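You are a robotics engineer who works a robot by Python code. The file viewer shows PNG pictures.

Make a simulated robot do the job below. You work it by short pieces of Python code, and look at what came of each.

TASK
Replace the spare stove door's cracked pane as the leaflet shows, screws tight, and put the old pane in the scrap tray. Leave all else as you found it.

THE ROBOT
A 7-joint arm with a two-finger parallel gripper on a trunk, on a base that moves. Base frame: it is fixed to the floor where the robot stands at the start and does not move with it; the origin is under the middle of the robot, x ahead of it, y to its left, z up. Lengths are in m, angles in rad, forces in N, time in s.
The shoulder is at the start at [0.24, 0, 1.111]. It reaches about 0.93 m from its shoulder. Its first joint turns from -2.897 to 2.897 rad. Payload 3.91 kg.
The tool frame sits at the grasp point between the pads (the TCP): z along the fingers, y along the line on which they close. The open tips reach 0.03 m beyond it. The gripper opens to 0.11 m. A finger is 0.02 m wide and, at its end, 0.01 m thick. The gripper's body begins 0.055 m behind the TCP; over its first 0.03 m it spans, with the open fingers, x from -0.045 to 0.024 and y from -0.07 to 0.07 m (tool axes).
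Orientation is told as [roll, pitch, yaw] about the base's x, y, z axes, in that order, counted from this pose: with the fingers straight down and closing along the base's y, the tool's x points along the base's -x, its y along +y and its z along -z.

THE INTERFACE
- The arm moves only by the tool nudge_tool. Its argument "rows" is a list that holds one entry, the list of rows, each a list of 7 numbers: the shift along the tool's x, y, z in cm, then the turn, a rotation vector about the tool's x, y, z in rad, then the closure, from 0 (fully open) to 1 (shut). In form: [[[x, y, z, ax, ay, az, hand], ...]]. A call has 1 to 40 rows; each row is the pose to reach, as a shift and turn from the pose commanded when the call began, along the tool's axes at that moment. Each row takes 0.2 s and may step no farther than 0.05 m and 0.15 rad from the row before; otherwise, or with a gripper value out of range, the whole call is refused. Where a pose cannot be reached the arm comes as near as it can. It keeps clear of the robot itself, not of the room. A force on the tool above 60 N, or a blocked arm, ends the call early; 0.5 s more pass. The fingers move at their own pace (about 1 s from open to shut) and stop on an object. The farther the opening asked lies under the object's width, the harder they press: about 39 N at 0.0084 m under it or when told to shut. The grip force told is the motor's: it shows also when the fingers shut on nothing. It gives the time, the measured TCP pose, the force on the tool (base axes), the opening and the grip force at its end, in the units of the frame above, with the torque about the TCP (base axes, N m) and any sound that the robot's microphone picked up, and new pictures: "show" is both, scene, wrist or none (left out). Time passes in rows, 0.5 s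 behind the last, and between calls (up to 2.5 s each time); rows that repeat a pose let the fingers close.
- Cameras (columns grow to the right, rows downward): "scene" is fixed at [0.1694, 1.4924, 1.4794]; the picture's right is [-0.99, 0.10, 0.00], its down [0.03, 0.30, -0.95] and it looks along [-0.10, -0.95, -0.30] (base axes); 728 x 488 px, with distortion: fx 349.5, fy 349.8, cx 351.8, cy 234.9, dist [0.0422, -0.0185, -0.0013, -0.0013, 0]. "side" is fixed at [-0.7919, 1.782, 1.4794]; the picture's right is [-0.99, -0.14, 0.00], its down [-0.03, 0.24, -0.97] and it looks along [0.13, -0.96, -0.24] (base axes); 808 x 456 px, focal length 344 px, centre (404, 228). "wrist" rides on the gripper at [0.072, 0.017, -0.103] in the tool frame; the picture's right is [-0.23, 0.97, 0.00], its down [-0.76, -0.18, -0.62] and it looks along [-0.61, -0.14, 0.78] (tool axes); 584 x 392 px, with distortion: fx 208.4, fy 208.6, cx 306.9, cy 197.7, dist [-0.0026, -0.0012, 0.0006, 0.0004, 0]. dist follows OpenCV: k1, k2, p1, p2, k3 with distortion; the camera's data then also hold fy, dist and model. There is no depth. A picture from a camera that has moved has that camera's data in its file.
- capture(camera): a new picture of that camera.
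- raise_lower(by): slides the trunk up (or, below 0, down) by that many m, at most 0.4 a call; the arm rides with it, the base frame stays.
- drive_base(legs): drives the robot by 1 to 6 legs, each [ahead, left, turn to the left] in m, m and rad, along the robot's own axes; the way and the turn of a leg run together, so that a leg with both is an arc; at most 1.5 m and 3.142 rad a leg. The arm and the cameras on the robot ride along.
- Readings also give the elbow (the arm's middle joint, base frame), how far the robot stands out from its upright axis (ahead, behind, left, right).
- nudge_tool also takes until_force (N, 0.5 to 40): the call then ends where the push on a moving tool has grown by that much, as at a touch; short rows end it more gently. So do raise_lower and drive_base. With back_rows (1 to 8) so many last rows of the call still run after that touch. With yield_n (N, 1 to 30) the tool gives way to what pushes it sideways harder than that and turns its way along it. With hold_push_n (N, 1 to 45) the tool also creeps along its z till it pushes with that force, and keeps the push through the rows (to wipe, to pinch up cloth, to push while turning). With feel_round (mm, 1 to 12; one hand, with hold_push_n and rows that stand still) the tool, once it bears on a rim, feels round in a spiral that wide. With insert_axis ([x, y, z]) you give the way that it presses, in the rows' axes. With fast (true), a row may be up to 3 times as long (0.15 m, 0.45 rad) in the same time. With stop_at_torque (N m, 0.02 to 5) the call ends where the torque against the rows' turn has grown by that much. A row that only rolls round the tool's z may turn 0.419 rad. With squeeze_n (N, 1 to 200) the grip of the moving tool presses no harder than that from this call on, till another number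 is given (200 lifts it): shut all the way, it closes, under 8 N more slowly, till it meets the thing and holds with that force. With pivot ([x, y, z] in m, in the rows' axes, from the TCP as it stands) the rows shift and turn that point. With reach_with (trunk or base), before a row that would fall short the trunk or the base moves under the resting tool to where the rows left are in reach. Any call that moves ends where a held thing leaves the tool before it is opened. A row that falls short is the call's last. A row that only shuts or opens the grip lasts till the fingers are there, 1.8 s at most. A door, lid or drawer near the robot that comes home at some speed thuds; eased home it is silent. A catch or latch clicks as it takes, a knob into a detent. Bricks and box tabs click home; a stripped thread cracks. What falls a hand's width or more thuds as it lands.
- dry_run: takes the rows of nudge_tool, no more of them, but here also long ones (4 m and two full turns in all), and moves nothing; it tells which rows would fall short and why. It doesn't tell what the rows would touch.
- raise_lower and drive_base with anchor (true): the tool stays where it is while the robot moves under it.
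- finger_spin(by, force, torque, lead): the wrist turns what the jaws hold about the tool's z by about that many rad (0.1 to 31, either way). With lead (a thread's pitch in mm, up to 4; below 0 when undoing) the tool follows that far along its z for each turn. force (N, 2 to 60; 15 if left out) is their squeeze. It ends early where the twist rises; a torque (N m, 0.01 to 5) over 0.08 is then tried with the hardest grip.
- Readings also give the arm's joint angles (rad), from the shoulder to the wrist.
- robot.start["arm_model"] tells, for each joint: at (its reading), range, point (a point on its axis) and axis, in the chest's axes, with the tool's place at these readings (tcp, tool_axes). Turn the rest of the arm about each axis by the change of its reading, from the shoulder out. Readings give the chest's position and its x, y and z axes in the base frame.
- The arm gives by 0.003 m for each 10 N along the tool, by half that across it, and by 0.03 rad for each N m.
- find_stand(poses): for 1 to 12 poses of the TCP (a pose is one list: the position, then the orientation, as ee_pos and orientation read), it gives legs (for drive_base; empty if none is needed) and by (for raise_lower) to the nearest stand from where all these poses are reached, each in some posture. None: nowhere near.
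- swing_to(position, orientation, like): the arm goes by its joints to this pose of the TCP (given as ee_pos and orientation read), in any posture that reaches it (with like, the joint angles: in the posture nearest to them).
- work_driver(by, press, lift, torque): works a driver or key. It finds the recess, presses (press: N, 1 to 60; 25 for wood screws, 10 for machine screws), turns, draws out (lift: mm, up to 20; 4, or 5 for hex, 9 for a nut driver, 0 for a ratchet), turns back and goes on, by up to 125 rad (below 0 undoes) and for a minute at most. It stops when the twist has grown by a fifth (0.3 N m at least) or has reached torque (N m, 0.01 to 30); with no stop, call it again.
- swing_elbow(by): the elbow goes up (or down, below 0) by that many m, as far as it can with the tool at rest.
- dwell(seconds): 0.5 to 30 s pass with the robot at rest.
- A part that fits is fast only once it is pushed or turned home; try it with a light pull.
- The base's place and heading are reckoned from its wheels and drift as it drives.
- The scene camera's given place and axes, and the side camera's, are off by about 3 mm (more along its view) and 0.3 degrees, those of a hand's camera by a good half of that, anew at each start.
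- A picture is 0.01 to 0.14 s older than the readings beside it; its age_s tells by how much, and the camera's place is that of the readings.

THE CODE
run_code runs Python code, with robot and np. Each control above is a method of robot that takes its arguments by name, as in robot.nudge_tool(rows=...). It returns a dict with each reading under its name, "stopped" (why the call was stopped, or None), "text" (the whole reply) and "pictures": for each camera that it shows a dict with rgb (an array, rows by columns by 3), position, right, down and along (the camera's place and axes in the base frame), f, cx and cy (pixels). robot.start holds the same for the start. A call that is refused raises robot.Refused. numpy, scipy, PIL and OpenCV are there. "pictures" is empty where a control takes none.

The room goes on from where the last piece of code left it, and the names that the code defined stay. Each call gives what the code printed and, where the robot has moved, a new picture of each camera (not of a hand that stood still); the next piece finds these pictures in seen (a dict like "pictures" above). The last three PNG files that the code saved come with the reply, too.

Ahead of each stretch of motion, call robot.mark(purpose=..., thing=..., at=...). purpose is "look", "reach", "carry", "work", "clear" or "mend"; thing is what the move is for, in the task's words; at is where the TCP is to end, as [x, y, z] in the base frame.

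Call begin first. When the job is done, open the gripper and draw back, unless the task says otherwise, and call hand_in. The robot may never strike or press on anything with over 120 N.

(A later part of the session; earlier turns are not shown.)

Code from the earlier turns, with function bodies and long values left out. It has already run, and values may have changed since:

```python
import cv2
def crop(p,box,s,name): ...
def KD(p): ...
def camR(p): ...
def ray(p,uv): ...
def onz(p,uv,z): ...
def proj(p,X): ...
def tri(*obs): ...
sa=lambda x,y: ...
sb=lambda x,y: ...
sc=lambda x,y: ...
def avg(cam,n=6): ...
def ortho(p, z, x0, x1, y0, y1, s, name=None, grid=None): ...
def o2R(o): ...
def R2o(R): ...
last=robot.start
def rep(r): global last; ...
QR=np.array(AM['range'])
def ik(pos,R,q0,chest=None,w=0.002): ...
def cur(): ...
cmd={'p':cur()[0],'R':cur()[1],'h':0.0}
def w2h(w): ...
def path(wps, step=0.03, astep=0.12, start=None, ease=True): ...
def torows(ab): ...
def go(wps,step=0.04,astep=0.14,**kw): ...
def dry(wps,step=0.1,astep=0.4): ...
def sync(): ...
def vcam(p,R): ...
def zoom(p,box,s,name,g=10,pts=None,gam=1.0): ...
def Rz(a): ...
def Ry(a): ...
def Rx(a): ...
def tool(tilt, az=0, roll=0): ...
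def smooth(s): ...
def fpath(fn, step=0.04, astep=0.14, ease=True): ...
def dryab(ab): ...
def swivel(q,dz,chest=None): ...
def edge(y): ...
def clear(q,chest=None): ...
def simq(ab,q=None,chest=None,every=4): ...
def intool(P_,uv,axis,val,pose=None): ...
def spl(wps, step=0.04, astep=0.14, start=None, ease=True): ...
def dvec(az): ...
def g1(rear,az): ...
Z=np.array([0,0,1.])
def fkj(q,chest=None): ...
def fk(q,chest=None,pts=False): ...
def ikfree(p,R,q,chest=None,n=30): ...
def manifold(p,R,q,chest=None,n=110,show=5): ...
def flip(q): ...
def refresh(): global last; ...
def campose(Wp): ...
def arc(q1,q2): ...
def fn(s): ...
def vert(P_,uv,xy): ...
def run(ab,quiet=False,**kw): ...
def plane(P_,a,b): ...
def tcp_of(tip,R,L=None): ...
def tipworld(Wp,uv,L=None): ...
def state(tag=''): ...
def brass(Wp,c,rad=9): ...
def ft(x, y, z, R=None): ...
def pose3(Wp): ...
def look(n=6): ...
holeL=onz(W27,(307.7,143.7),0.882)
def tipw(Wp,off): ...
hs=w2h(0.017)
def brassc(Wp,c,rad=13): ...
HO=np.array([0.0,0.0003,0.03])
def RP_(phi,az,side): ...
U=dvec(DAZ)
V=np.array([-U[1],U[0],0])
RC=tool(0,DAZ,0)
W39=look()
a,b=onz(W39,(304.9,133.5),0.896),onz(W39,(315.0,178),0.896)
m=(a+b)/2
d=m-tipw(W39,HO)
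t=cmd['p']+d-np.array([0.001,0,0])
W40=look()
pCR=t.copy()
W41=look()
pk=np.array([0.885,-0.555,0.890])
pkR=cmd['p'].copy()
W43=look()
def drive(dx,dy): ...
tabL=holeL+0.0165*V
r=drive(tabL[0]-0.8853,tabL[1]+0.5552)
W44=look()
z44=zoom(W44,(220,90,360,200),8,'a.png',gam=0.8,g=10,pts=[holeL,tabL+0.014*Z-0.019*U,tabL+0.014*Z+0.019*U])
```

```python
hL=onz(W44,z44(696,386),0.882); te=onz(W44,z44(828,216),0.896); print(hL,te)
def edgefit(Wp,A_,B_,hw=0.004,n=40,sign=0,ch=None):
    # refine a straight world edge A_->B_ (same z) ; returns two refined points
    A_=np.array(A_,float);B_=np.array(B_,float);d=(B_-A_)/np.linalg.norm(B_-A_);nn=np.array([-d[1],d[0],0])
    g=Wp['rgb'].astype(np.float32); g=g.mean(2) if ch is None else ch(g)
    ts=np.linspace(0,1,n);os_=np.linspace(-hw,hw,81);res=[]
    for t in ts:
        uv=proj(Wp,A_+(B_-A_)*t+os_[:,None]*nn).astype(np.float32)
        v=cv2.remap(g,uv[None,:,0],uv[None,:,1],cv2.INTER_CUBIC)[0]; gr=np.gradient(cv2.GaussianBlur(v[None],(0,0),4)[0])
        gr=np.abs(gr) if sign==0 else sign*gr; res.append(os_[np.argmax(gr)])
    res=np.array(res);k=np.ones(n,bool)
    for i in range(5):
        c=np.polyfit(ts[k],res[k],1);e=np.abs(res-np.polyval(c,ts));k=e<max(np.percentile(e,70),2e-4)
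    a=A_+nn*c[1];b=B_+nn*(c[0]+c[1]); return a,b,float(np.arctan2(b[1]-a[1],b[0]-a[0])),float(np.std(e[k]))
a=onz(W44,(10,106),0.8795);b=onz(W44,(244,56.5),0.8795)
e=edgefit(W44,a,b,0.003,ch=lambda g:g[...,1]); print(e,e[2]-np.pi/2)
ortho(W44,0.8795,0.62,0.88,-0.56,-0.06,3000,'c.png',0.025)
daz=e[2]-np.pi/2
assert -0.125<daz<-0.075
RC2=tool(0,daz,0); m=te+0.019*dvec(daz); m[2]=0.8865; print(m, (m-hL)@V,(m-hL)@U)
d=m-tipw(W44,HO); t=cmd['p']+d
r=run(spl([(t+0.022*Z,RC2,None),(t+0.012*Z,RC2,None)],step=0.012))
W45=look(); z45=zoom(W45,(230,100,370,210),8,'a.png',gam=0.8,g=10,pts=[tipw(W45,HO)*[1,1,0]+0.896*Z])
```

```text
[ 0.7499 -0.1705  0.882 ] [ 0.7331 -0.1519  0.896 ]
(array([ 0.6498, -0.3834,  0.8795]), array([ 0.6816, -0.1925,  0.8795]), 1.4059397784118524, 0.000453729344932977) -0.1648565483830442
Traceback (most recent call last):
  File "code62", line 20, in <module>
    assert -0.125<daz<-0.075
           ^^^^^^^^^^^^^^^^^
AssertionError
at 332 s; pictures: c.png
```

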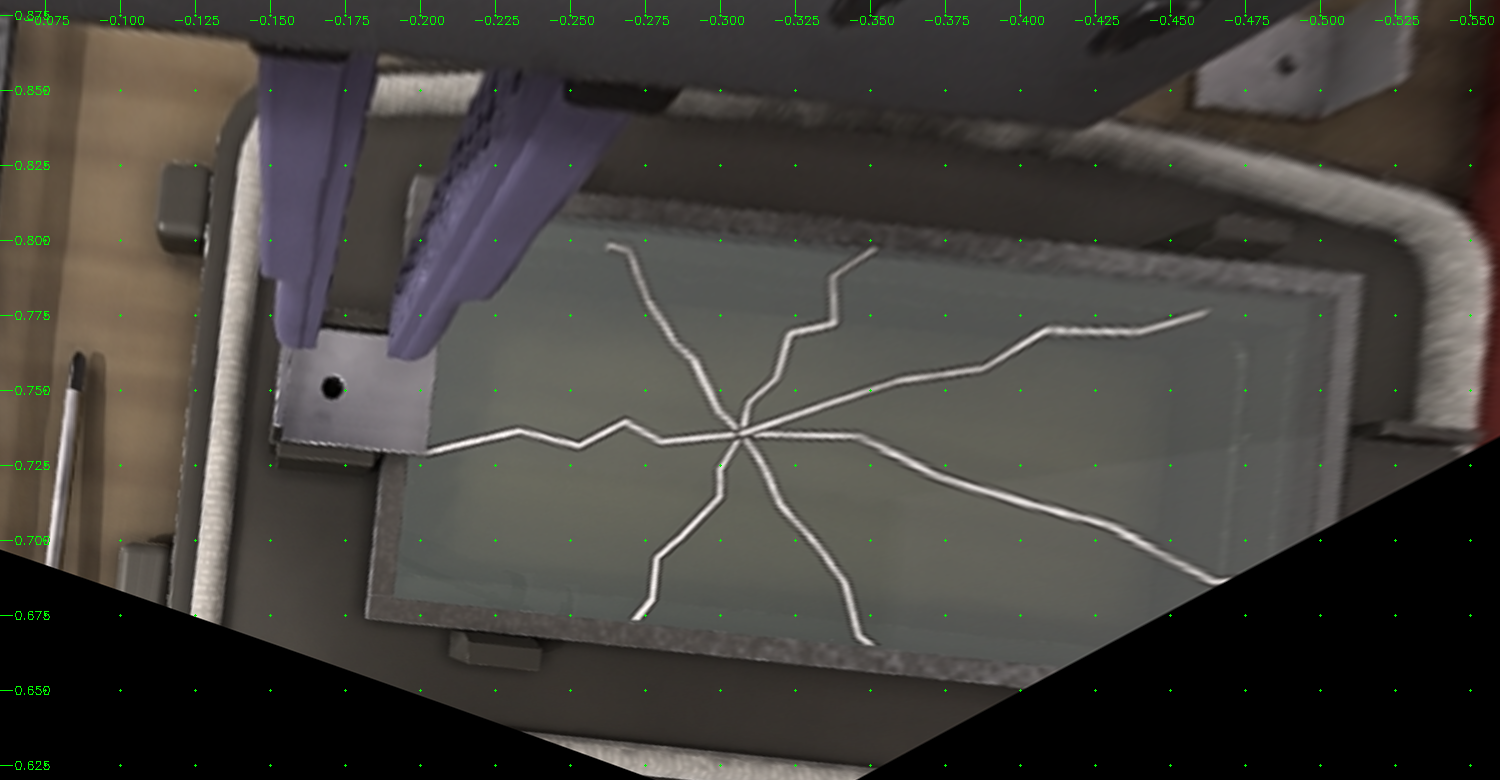

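```python
e=edgefit(W44,(0.6583,-0.41,0.8795),(0.6805,-0.197,0.8795),0.003,ch=lambda g:g[...,1]); print(e,e[2]-np.pi/2)
daz=-0.104
RC2=tool(0,daz,0); m=te+0.019*dvec(daz); m[2]=0.8870; print(m, (m-hL)@V,(m-hL)@U)
d=m-tipw(W44,HO); t=cmd['p']+d
r=run(spl([(t+0.022*Z,RC2,None),(t+0.012*Z,RC2,None)],step=0.015)+path([(t,RC2,None,0.006)],start=(t+0.012*Z,RC2,hs)))
W45=look(); z45=zoom(W45,(230,100,370,210),8,'a.png',gam=0.8,g=10,pts=[tipw(W45,HO)*[1,1,0]+0.896*Z])
```

```text
(array([ 0.658 , -0.41  ,  0.8795]), array([ 0.6802, -0.197 ,  0.8795]), 1.4665958245621267, 0.0001418366125428083) -0.10420050223276989
[ 0.752  -0.1539  0.887 ] 0.01672699029395316 0.0005715729189349672
t 333.3 stop None pos [0.7516, -0.1534, 0.9158] ori [-0.002, 0.001, -0.105] F [-0.5, 0.3, 0.1] T [-0.04, 0.03, 0.01] w 0.0169 gf 0.0 
 q [0.087, 1.674, -1.689, 1.302, -1.44, 1.484, -1.852] elbow [0.5845, -0.4744, 1.1504]
  | joints allow a turn about the tool's z of: [4.887, -1.047]
  cmd [ 0.7517 -0.154   0.9162] err mm [-0.1  0.6 -0.4] rot [-0.002  0.001 -0.001]
  tcp [ 0.7518 -0.1532  0.9159] off mm [ 0.1  0.8 -0.3]
at 333 s; pictures: scene, wrist, side, a.png
```

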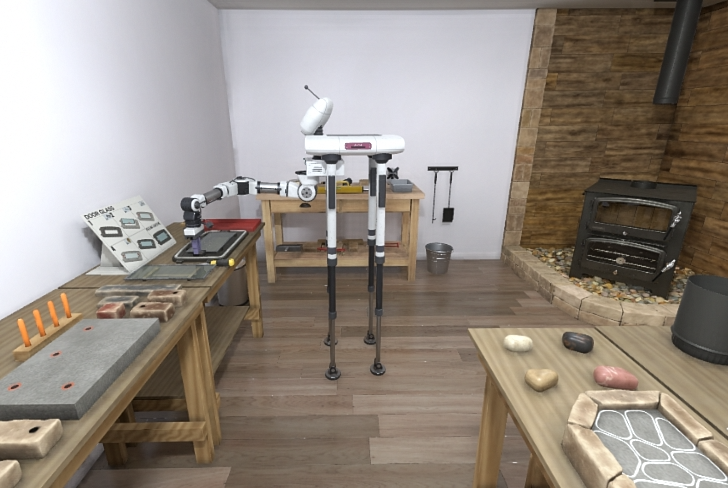

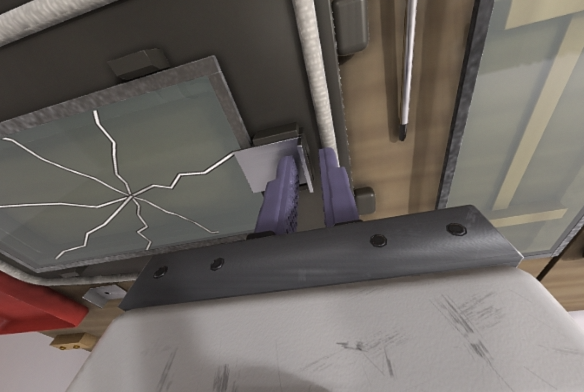

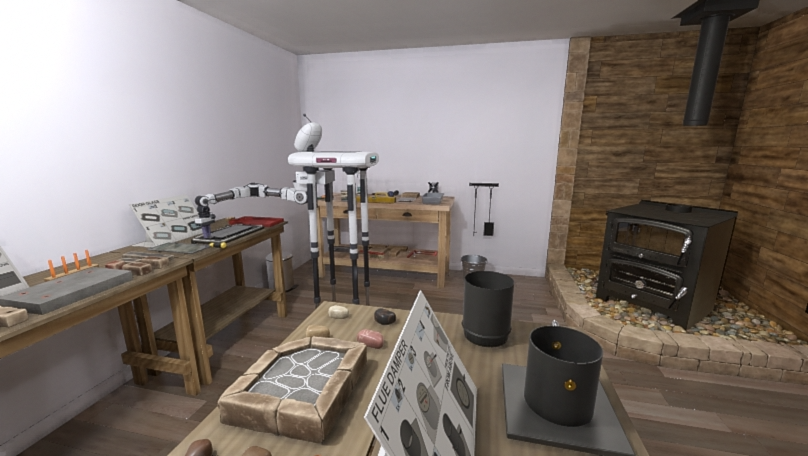

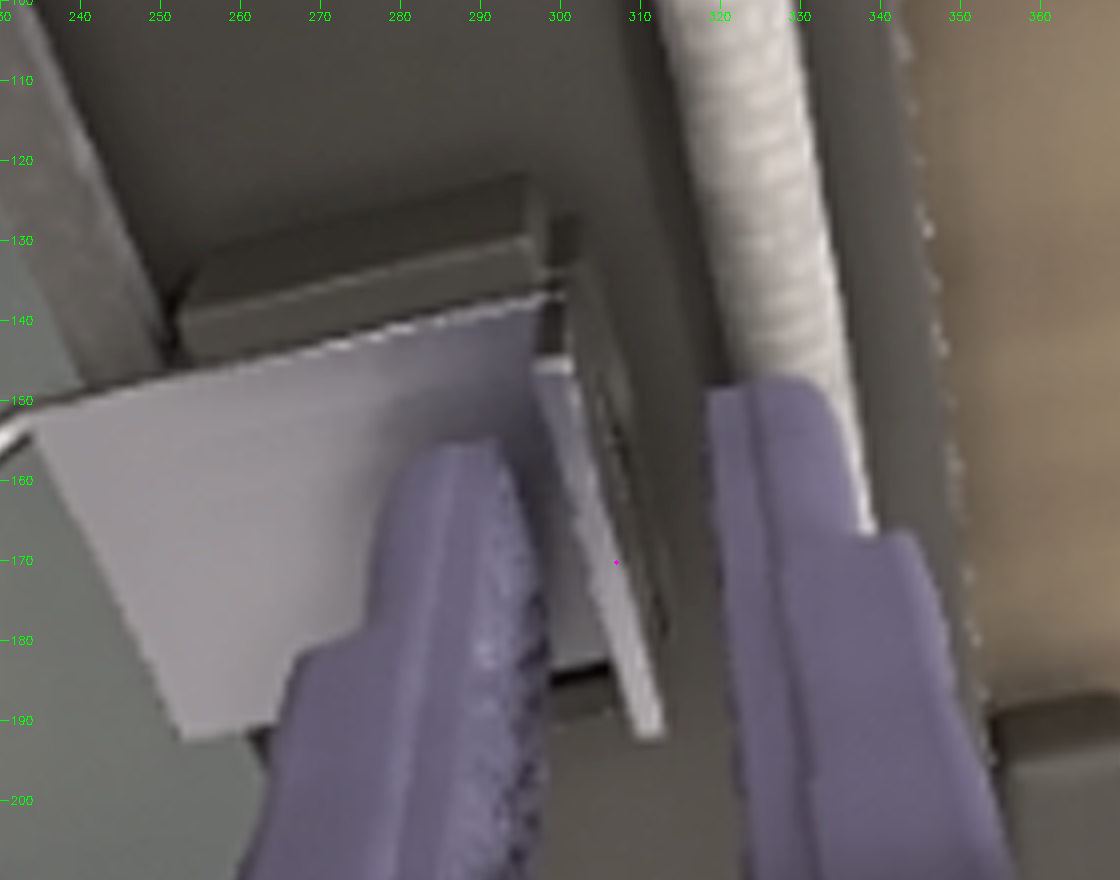

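```python
pCL=cmd['p']-0.0012*V
r=run([(pCL,RC2,hs),(pCL,RC2,1.0)])
W46=look(); z46=zoom(W46,(230,100,370,210),8,'b.png',gam=0.8,g=10)
assert 0.001<r['grip_width']<0.004
pk=np.array([0.893,-0.432,0.888])
robot.mark(purpose='carry',thing='left clip',at=pk.tolist())
r=run(spl([(pCL+0.008*Z,RC2,None),(pCL+np.array([0.02,-0.04,0.025]),RC2,None),(pk+np.array([-0.012,0.02,0.04]),RC2,None),(pk+0.008*Z,RC2,None)],step=0.035))
W47=look(); zoom(W47,(200,20,440,240),5,'c.png',gam=0.8,g=10)
assert not r['stopped']
r=run(path([(pk-0.005*Z,RC2,None,0.002)]),until_force=2)
pkL=cmd['p'].copy()
assert pkL[2]<0.890
robot.mark(purpose='clear',thing='left clip',at=(pkL+0.06*Z).tolist())
r=run([(pkL,RC2,hs)]+path([(pkL+0.07*Z,RC2,hs,0.024)]))
W48=look(); z48=zoom(W48,(200,0,440,220),5,'a.png',gam=0.8,g=10)
```

```text
t 334.3 stop None pos [0.7511, -0.1549, 0.9157] ori [-0.002, 0.001, -0.105] F [-0.4, -0.2, -0.3] T [-0.01, 0.01, 0.0] w 0.0021 gf 22.6 
 q [0.091, 1.674, -1.688, 1.306, -1.44, 1.485, -1.85] elbow [0.5867, -0.4736, 1.1464]
  | joints allow a turn about the tool's z of: [4.887, -1.047]
  cmd [ 0.7515 -0.1552  0.9162] err mm [-0.4  0.3 -0.5] rot [-0.002  0.001 -0.001]
  tcp [ 0.7517 -0.1547  0.9168] off mm [0.2 0.5 0.5]
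t 337.1 stop None pos [0.8925, -0.4308, 0.8933] ori [0.0, 0.001, -0.105] F [-0.3, -0.4, 0.2] T [-0.01, -0.02, 0.01] w 0.0019 gf 22.8 
 q [0.403, 1.614, -1.702, 0.967, -1.459, 1.487, -2.498] elbow [0.57, -0.5829, 1.1267]
  | joints allow a turn about the tool's z of: [5.585, -0.349]
  cmd [ 0.893 -0.432  0.896] err mm [-0.5  1.2 -2.7] rot [ 0.     0.001 -0.001]
  tcp [ 0.8931 -0.4305  0.8947] off mm [ 0.1  1.5 -1.3]
t 339.1 stop stopped in row 7: the force on the tool changed by as much as was asked; the commanded pose now lies on the row's line, as far along as the tool got pos [0.8933, -0.4313, 0.8887] ori [-0.002, 0.001, -0.105] F [0.6, -0.2, -0.2] T [0.05, 0.03, 0.01] w 0.0019 gf 22.5 
 q [0.401, 1.604, -1.707, 0.963, -1.464, 1.477, -2.498] elbow [0.5682, -0.5812, 1.1215]
  | joints allow a turn about the tool's z of: [5.585, -0.349]
  | stopped in row 7: the force on the tool changed by as much as was asked; the commanded pose now lies on the row's line, as far along as the tool got
  cmd [ 0.893  -0.432   0.8887] err mm [0.3 0.7 0. ] rot [-0.002  0.001 -0.001]
t 340.8 stop None pos [0.8935, -0.4312, 0.9552] ori [-0.002, -0.001, -0.105] F [0.3, 0.5, -0.8] T [0.02, -0.03, 0.02] w 0.0169 gf 0.0 
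 q [0.401, 1.696, -1.66, 0.956, -1.417, 1.571, -2.505] elbow [0.5663, -0.5851, 1.1564]
  | joints allow a turn about the tool's z of: [5.585, -0.349]
  cmd [ 0.893  -0.432   0.9587] err mm [ 0.5  0.8 -3.5] rot [-0.002 -0.001 -0.001]
  tcp [ 0.8926 -0.4317  0.9564] off mm [-0.4  0.3 -2.3]
at 341 s; pictures: scene, wrist, side, b.png, c.png, a.png
```

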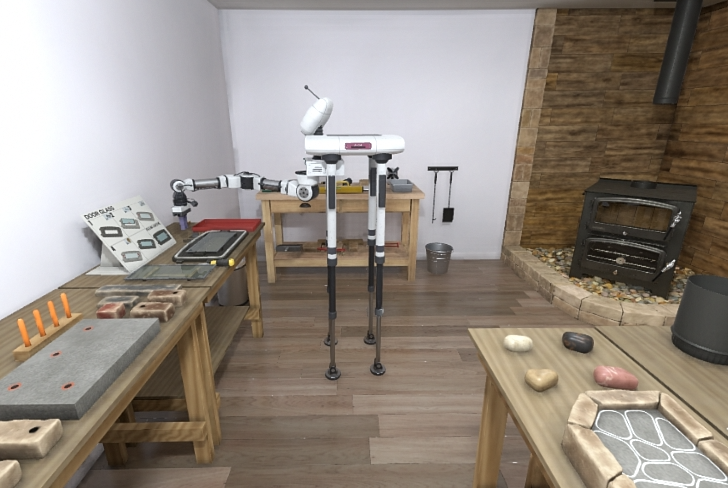

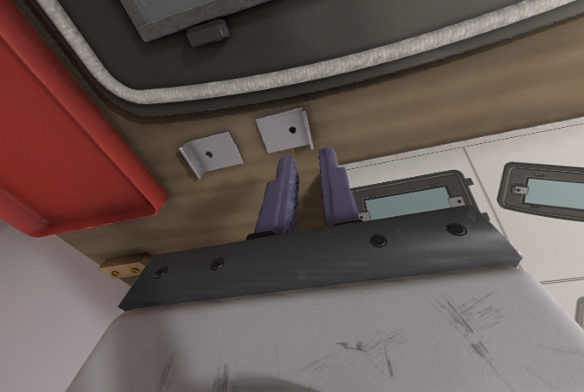

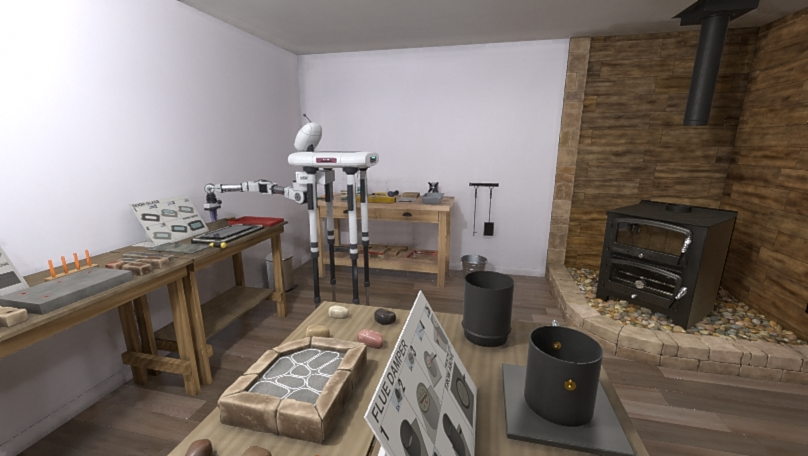

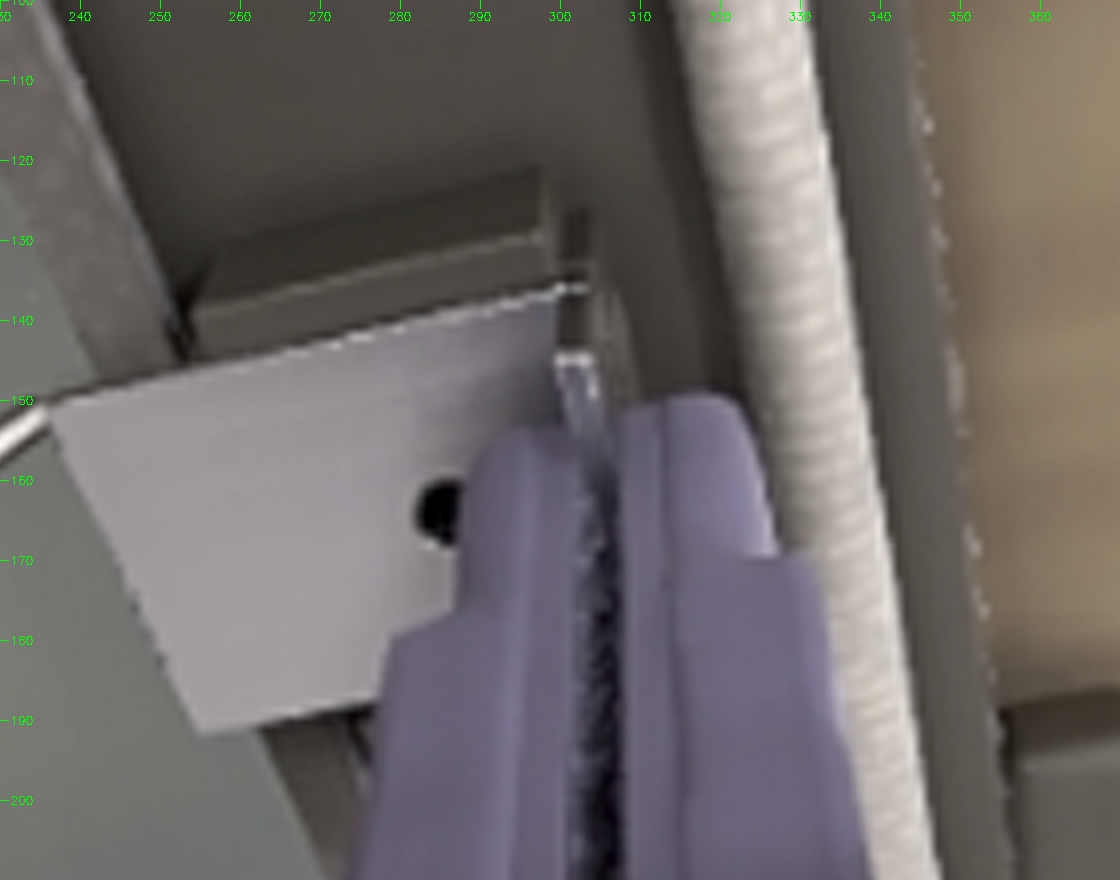

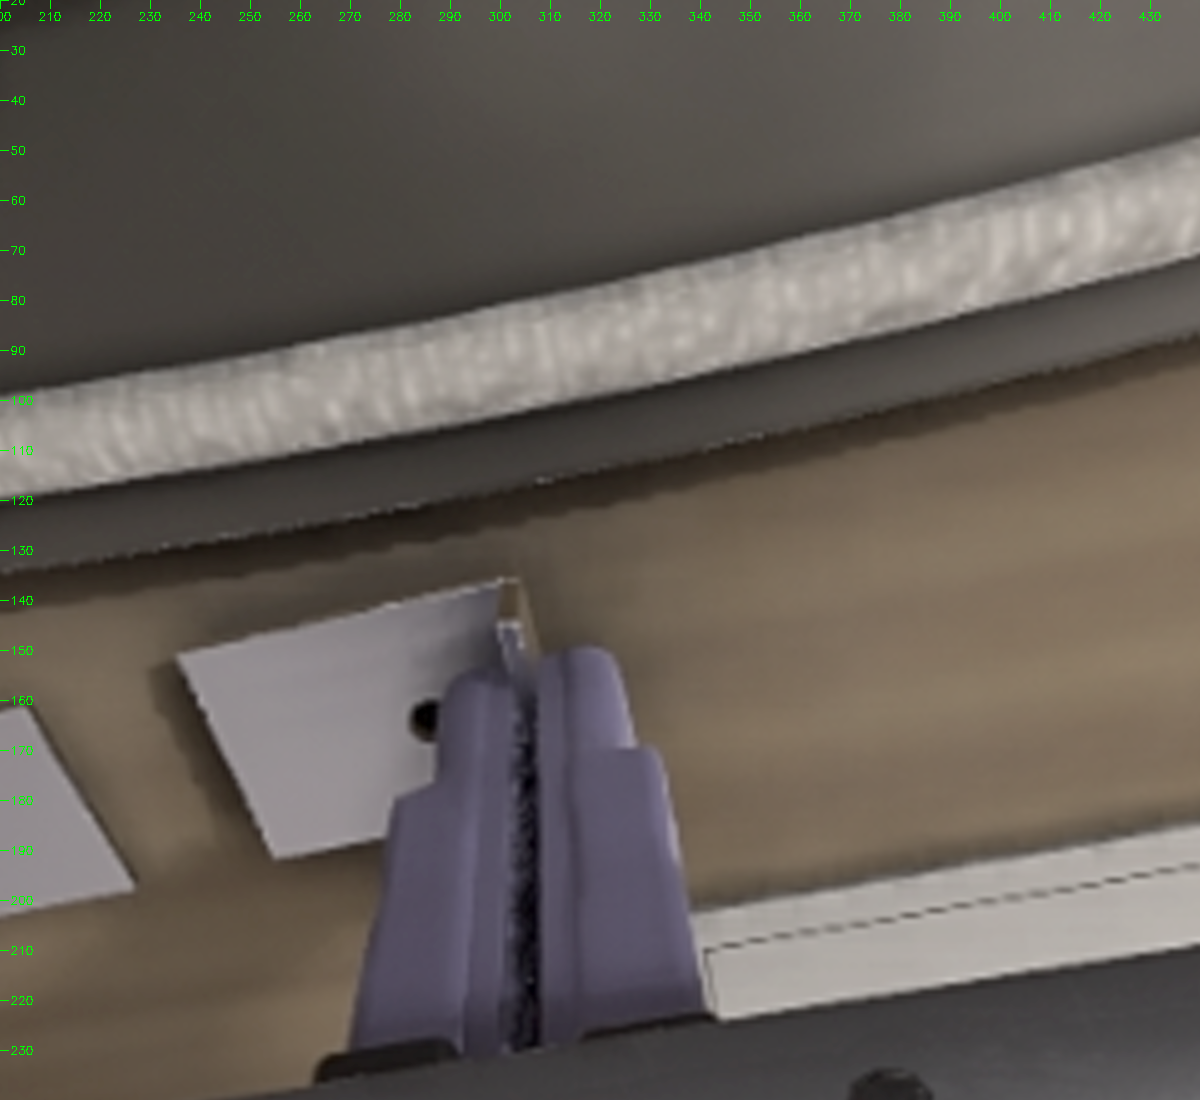

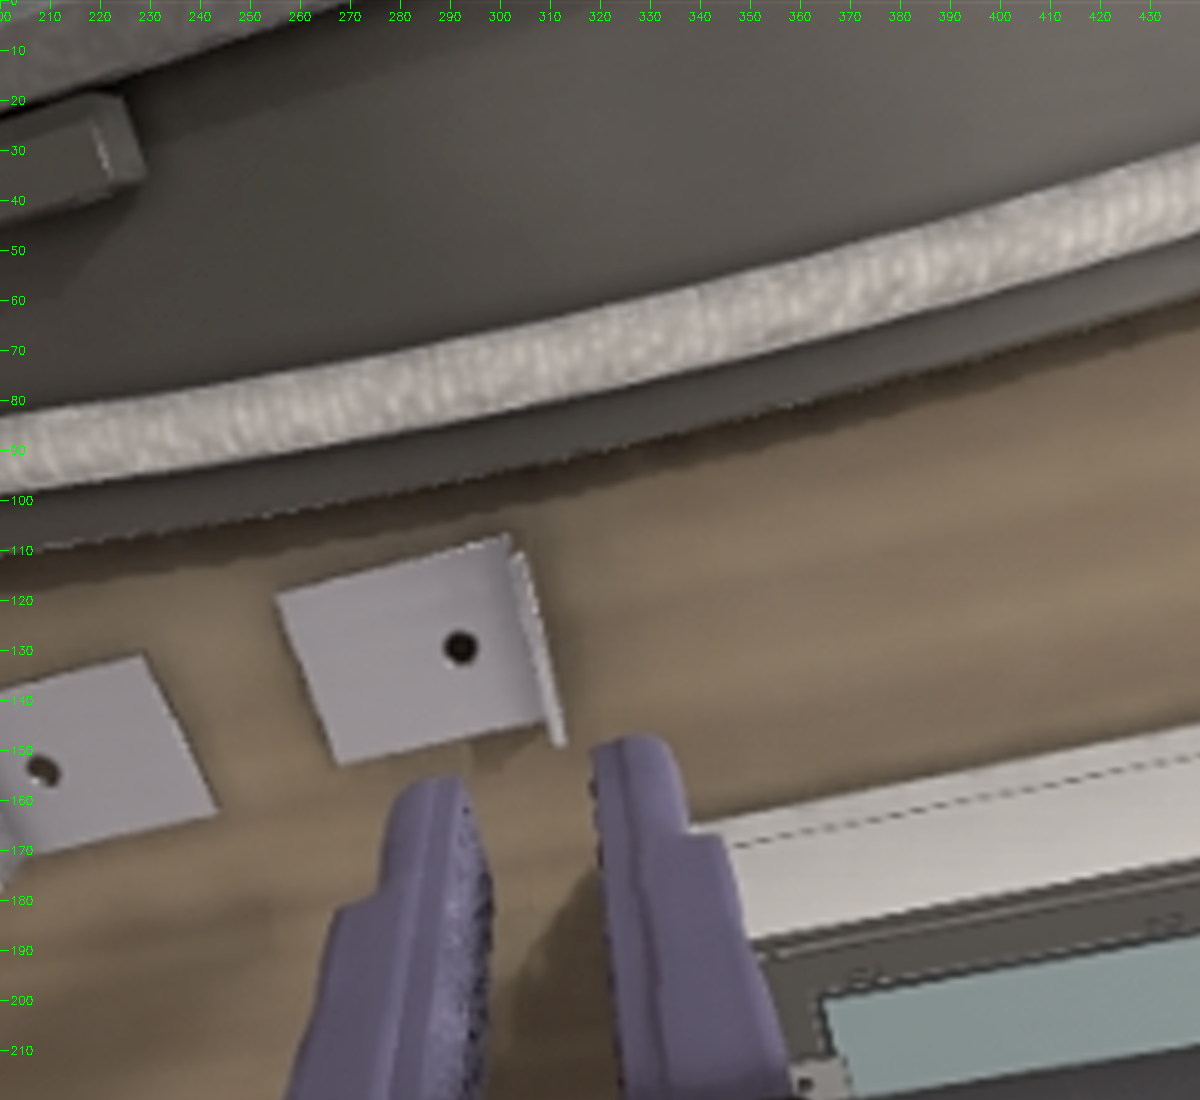

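```python
standC=np.array(last['robot x, y, heading']); chC=np.array(last['chest position']); qC=np.array(last['joint angles'])
def marg(q): return min((q-QR[:,0]).min(),(QR[:,1]-q).min())
def simseq(q,c_,wps,st,verbose=True):
    worst=0
    for nm,wp in wps:
        ab=spl([wp],start=st); st=ab[-1]; em=0;cl=9;mg=9
        for p,R,h in ab: q,e=ik(p,R,q,c_); em=max(em,e); cl=min(cl,clear(q,c_)); mg=min(mg,marg(q))
        if verbose: print('  %-8s'%nm,q.round(2),'err',round(em,3),'elb',fk(q,c_,True)[2][3].round(2),'clr',round(cl,3),'marg',round(mg,2))
    return q,st
az=-0.1
seq=[('hook',((0.645,-0.34,0.9),RP_(50,az,1),0)),('grip',((0.66,-0.34,0.92),RP_(17,az,1),0)),('mid',((0.67,-0.45,0.97),RP_(17,az-0.5,1),0)),('tray',((0.735,-0.645,0.92),RP_(24,az-np.pi/2,1),0)),('rel',((0.735,-0.615,0.89),RP_(55,az-np.pi/2,1),0)),('back',((0.72,-0.35,1.0),RP_(50,az,1),0))]
longs=[('npick',((0.79,-0.06,0.91),RP_(17,az+np.pi/2,1),0)),('nup',((0.79,-0.08,0.97),RP_(17,az+np.pi/2,1),0)),('nmid',((0.71,-0.22,0.97),RP_(17,az+0.8,1),0)),('nplace',((0.66,-0.34,0.92),RP_(17,az,1),0))]
shorts=[('spick',((0.64,0.04,0.87),RP_(1,az,1),0)),('sup',((0.64,0.04,0.95),RP_(5,az,1),0)),('splace',((0.74,-0.19,0.92),RP_(9,az-np.pi/2,1),0))]
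for cx,cy,cz in [(-0.02,-0.27,0.97),(-0.02,-0.27,0.92),(-0.02,-0.2,0.95)]:
    print('=====',cx,cy,cz); c_=np.array([cx,cy,chC[2]]); q=qC.copy(); p,R=fk(q,c_)
    for z in np.linspace(chC[2],cz,8): c_=np.array([cx,cy,z]); q,e=ik(p,R,q,c_)
    print(q.round(2),e,p)
    q,st=simseq(q,c_,seq,(p,R,0)); simseq(q,c_,longs,st); simseq(q,c_,shorts,st)
```

```text
===== -0.02 -0.27 0.97
[ 0.31  1.88 -1.59  0.74 -1.35  1.78 -2.6 ] 4.204205394797148e-06 [ 0.7488 -0.2323  0.957 ]
  hook     [ 1.14  1.84 -1.51  2.01 -1.91  1.14 -0.46] err 0.0 elb [ 0.25 -0.57  1.07] clr 0.134 marg 0.26
  grip     [ 1.21  1.63 -1.57  2.2  -2.78  1.09 -0.12] err 0.0 elb [ 0.23 -0.6   0.99] clr 0.09 marg 0.08
  mid      [ 1.17  1.72 -1.5   2.04 -2.68  1.46 -0.03] err 0.0 elb [ 0.25 -0.59  1.02] clr 0.092 marg 0.1
  tray     [ 0.61  1.63 -1.6   0.71 -2.66  1.75  0.05] err 0.0 elb [ 0.39 -0.45  0.99] clr 0.068 marg 0.18
  rel      [ 0.6   1.63 -1.33  0.59 -2.37  1.76 -0.05] err 0.0 elb [ 0.39 -0.45  1.  ] clr 0.072 marg 0.24
  back     [ 0.88  1.6  -1.11  1.63 -2.01  1.53 -0.83] err 0.0 elb [ 0.33 -0.53  1.  ] clr 0.09 marg 0.21
  npick    [ 0.24  1.28 -0.78  0.8  -1.21  1.29 -2.73] err 0.0 elb [ 0.43 -0.34  0.89] clr -0.027 marg 0.27
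  nup      [ 0.25  1.37 -0.76  0.78 -1.19  1.35 -2.67] err 0.0 elb [ 0.43 -0.34  0.92] clr -0.008 marg 0.3
  nmid     [ 0.83  1.05 -0.92  1.85 -1.97  1.   -1.61] err 0.0 elb [ 0.31 -0.5   0.81] clr -0.002 marg 0.43
  nplace   [ 1.09  1.   -1.21  2.2  -2.86  1.3  -0.77] err 0.0 elb [ 0.25 -0.54  0.79] clr 0.054 marg 0.0
  spick    [ 0.03  1.84 -2.05  1.82 -2.86  1.73  0.53] err 0.0 elb [ 0.43 -0.26  1.05] clr 0.089 marg 0.0
  sup      [ 0.1   1.96 -1.89  1.86 -2.69  1.67  0.41] err 0.0 elb [ 0.42 -0.28  1.1 ] clr 0.116 marg 0.08
  splace   [-0.4   1.56 -2.57  0.03 -1.95  2.01  0.13] err 0.018 elb [ 0.41 -0.12  0.94] clr 0.022 marg 0.0
===== -0.02 -0.27 0.92
[ 0.21  1.94 -1.6   0.54 -1.35  1.87 -2.7 ] 1.472944392948877e-05 [ 0.7488 -0.2323  0.957 ]
  hook     [ 1.15  1.95 -1.45  1.96 -1.77  1.13 -0.52] err 0.0 elb [ 0.24 -0.56  1.06] clr 0.134 marg 0.18
  grip     [ 1.22  1.76 -1.49  2.19 -2.63  1.06 -0.11] err 0.0 elb [ 0.23 -0.59  0.99] clr 0.09 marg 0.22
  mid      [ 1.18  1.86 -1.46  2.   -2.53  1.42 -0.02] err 0.0 elb [ 0.24 -0.58  1.03] clr 0.092 marg 0.24
  tray     [ 0.58  1.74 -1.69  0.66 -2.54  1.74  0.01] err 0.0 elb [ 0.39 -0.44  0.98] clr 0.061 marg 0.23
  rel      [ 0.54  1.74 -1.42  0.45 -2.25  1.75 -0.12] err 0.0 elb [ 0.4  -0.43  0.98] clr 0.065 marg 0.26
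  back     [ 0.87  1.73 -1.11  1.54 -1.91  1.52 -0.84] err 0.0 elb [ 0.33 -0.53  0.99] clr 0.085 marg 0.21
  npick    [ 0.23  1.36 -0.76  0.78 -1.2   1.32 -2.67] err 0.0 elb [ 0.43 -0.33  0.87] clr -0.039 marg 0.33
  nup      [ 0.23  1.46 -0.74  0.72 -1.17  1.38 -2.63] err 0.0 elb [ 0.44 -0.34  0.91] clr -0.021 marg 0.35
  nmid     [ 0.82  1.18 -0.9   1.82 -1.91  1.01 -1.55] err 0.0 elb [ 0.33 -0.51  0.8 ] clr -0.013 marg 0.47
  nplace   [ 0.96  0.99 -1.    2.19 -2.8   1.41 -0.89] err 0.0 elb [ 0.28 -0.51  0.74] clr 0.049 marg 0.06
  spick    [ 0.09  1.85 -1.92  1.85 -2.86  1.74  0.41] err 0.0 elb [ 0.43 -0.28  1.01] clr 0.077 marg 0.0
  sup      [ 0.14  1.96 -1.75  1.85 -2.69  1.68  0.27] err 0.0 elb [ 0.42 -0.29  1.05] clr 0.114 marg 0.09
  splace   [-0.4   1.63 -2.57  0.03 -1.98  2.01  0.05] err 0.021 elb [ 0.41 -0.12  0.91] clr 0.016 marg 0.0
===== -0.02 -0.2 0.95
[ 0.28  1.9  -1.59  0.67 -1.34  1.82 -2.63] 6.4773735927729175e-06 [ 0.7488 -0.1623  0.957 ]
  hook     [ 1.27  1.84 -1.47  1.94 -1.81  1.08 -0.66] err 0.0 elb [ 0.21 -0.52  1.05] clr 0.134 marg 0.23
  grip     [ 1.36  1.57 -1.48  2.15 -2.67  0.94 -0.32] err 0.0 elb [ 0.19 -0.55  0.95] clr 0.09 marg 0.19
  mid      [ 1.28  1.66 -1.42  1.97 -2.66  1.33 -0.19] err 0.0 elb [ 0.21 -0.54  0.99] clr 0.092 marg 0.19
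  tray     [ 0.49  1.64 -1.54  0.28 -2.73  1.49 -0.12] err 0.0 elb [ 0.41 -0.34  0.98] clr 0.058 marg 0.14
  rel      [ 0.5   1.69 -1.27  0.2  -2.44  1.57 -0.28] err 0.012 elb [ 0.41 -0.35  1.  ] clr 0.063 marg 0.16
  back     [ 0.94  1.58 -1.03  1.54 -2.    1.54 -1.  ] err 0.002 elb [ 0.31 -0.48  0.97] clr 0.091 marg 0.16
  npick    [ 0.31  1.3  -0.71  0.78 -1.22  1.41 -2.74] err 0.0 elb [ 0.42 -0.29  0.88] clr -0.032 marg 0.26
  nup      [ 0.32  1.41 -0.69  0.72 -1.19  1.47 -2.7 ] err 0.0 elb [ 0.43 -0.3   0.92] clr -0.011 marg 0.28
  nmid     [ 0.88  1.05 -0.81  1.78 -1.83  1.08 -1.77] err 0.0 elb [ 0.3  -0.44  0.79] clr -0.003 marg 0.4
  nplace   [ 1.03  0.8  -0.88  2.15 -2.76  1.31 -1.15] err 0.0 elb [ 0.24 -0.43  0.72] clr 0.055 marg 0.1
  spick    [ 0.21  1.94 -2.05  2.   -2.86  1.7   0.58] err 0.0 elb [ 0.42 -0.25  1.06] clr 0.095 marg 0.0
  sup      [ 0.29  2.07 -1.86  2.02 -2.66  1.6   0.46] err 0.0 elb [ 0.4  -0.27  1.11] clr 0.117 marg 0.09
  splace   [-0.31  1.59 -2.57  0.03 -1.97  1.99  0.08] err 0.01 elb [ 0.42 -0.08  0.93] clr 0.022 marg 0.0
at 341 s; pictures: none, as the robot has not moved
```

```python
robot.mark(purpose='reach',thing='cracked pane',at=[0.645,-0.34,0.90])
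r=drive(-0.135,0.19)
W49=look()
r=rep(robot.raise_lower(by=-0.16,anchor=True)); print(r['chest position'])
W50=look(); ortho(W50,0.8795,0.62,0.88,-0.56,-0.06,3000,'c.png',0.025)
```

```text
t 343.1 stop None pos [0.7578, -0.2433, 0.9576] ori [-0.002, -0.001, -0.105] F [0.2, -0.1, 0.4] T [-0.01, -0.02, -0.03] w 0.0169 gf 0.1 
 q [0.405, 1.696, -1.658, 0.96, -1.417, 1.571, -2.503] elbow [0.4309, -0.3966, 1.1549]
[-0.1467, -0.2826, -0.013] [-0.0101, -0.2792, 1.1145]
  tcp [ 0.7581 -0.2422  0.9574] off mm [-0.4  0.3 -2.3]
t 346.2 stop None pos [0.7577, -0.2431, 0.9574] ori [-0.002, 0.001, -0.105] F [-0.3, 0.4, -0.2] T [0.01, 0.03, -0.01] w 0.0169 gf 0.1 
 q [0.29, 1.899, -1.59, 0.695, -1.342, 1.808, -2.623] elbow [0.4259, -0.3522, 1.0693]
[-0.0095, -0.2787, 0.9555]
  tcp [ 0.7582 -0.242   0.9578] off mm [-0.2  0.6 -1.9]
at 346 s; pictures: scene, wrist, side, c.png
```

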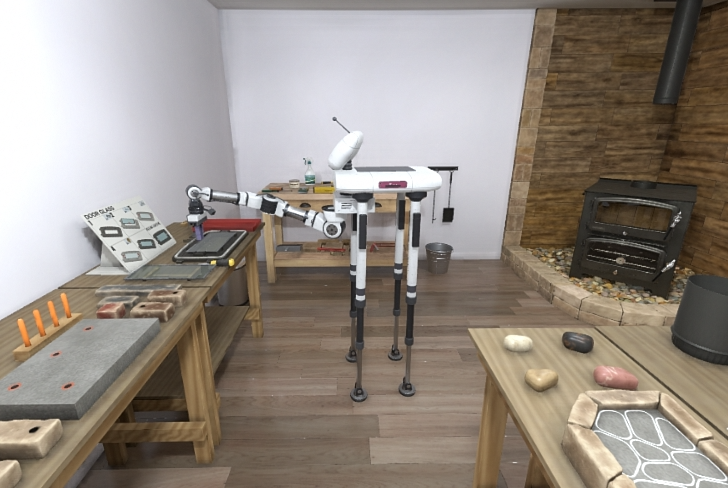

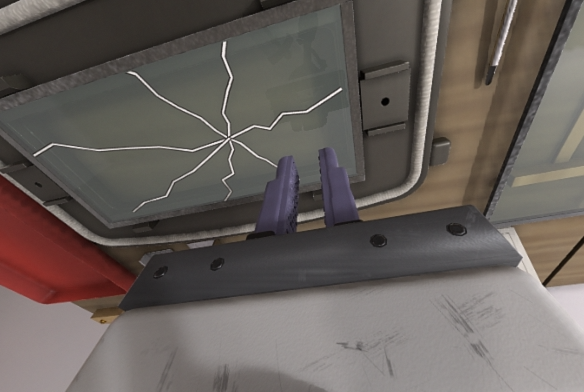

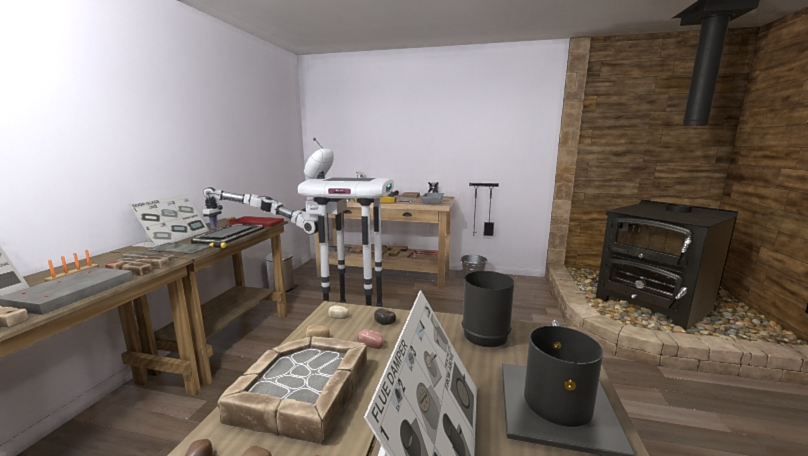

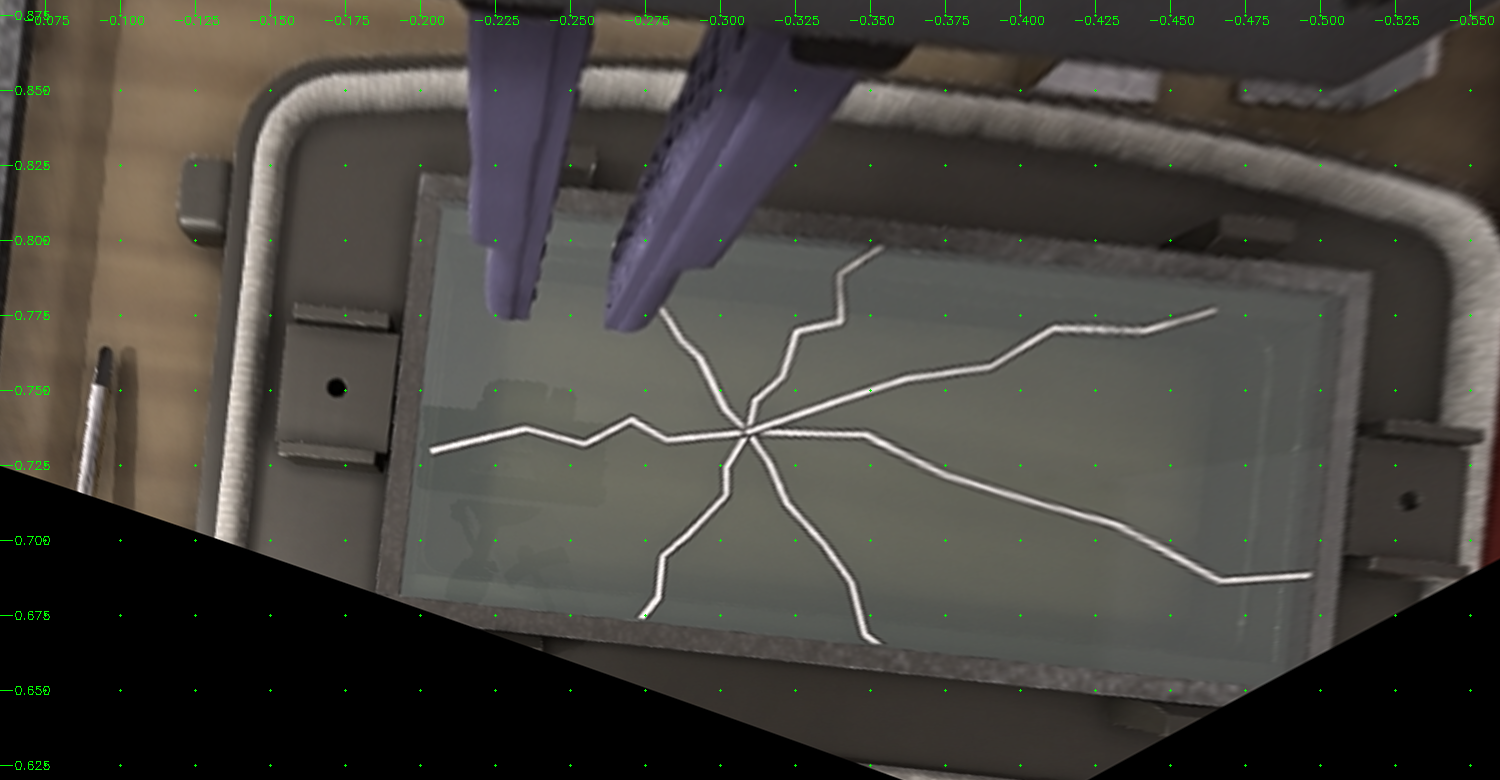

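```python
DAZ=-0.105; U=dvec(DAZ); V=np.array([-U[1],U[0],0]); C=np.array([0.732,-0.351,0])
def D(u,v,z): return C+u*U+v*V+z*Z
def toD(X): X=np.array(X)-C; return np.array([X@U,X@V,X[2]])
def low(X,R,w,s=0.0): # TCP so that the lower pad's point s behind its tip is at X
    return np.array(X)-R@np.array([0,-w/2,0.03-s])
wk=0.03; hk=w2h(wk); R50=RP_(50,DAZ,1)
tg=low(D(-0.085,0,0.884),R50,wk)
ab=spl([(tg+np.array([0.01,0.01,0.035]),RP_(55,DAZ,0.85),hk),(tg,R50,hk)]); dryab(ab); simq(ab,every=0)
r=run(ab)
W51=look(); z51=zoom(W51,(150,0,450,260),4.5,'a.png',gam=0.7,g=10,pts=[D(-0.0745,v,z) for v in (-0.02,0,0.02,0.05) for z in (0.8795,0.8738)])
zoom(avg('scene',4),(180,190,280,270),12,'b.png')
```

```text
14 rows: every row is in reach
13 [ 1.17  1.93 -1.46  2.04 -1.82  1.14 -0.45] 0.0 elbow [ 0.249 -0.579  1.084] clr 0.151
min clr 0.151
t 349.4 stop None pos [0.6376, -0.3394, 0.9163] ori [0.698, 0.006, -1.691] F [-0.1, 0.0, 0.3] T [-0.04, 0.0, -0.02] w 0.0302 gf 0.0 
 q [1.147, 1.812, -1.393, 2.044, -1.888, 1.264, -0.459] elbow [0.2594, -0.5873, 1.0477]
  | joints allow a turn about the tool's z of: [4.014, -2.618]
  cmd [ 0.6397 -0.3413  0.9166] err mm [-2.1  1.9 -0.3] rot [ 0.006 -0.001 -0.015]
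  tcp [ 0.6379 -0.3392  0.9157] off mm [-1.8  2.1 -1. ]
at 349 s; pictures: scene, wrist, side, a.png, b.png
```

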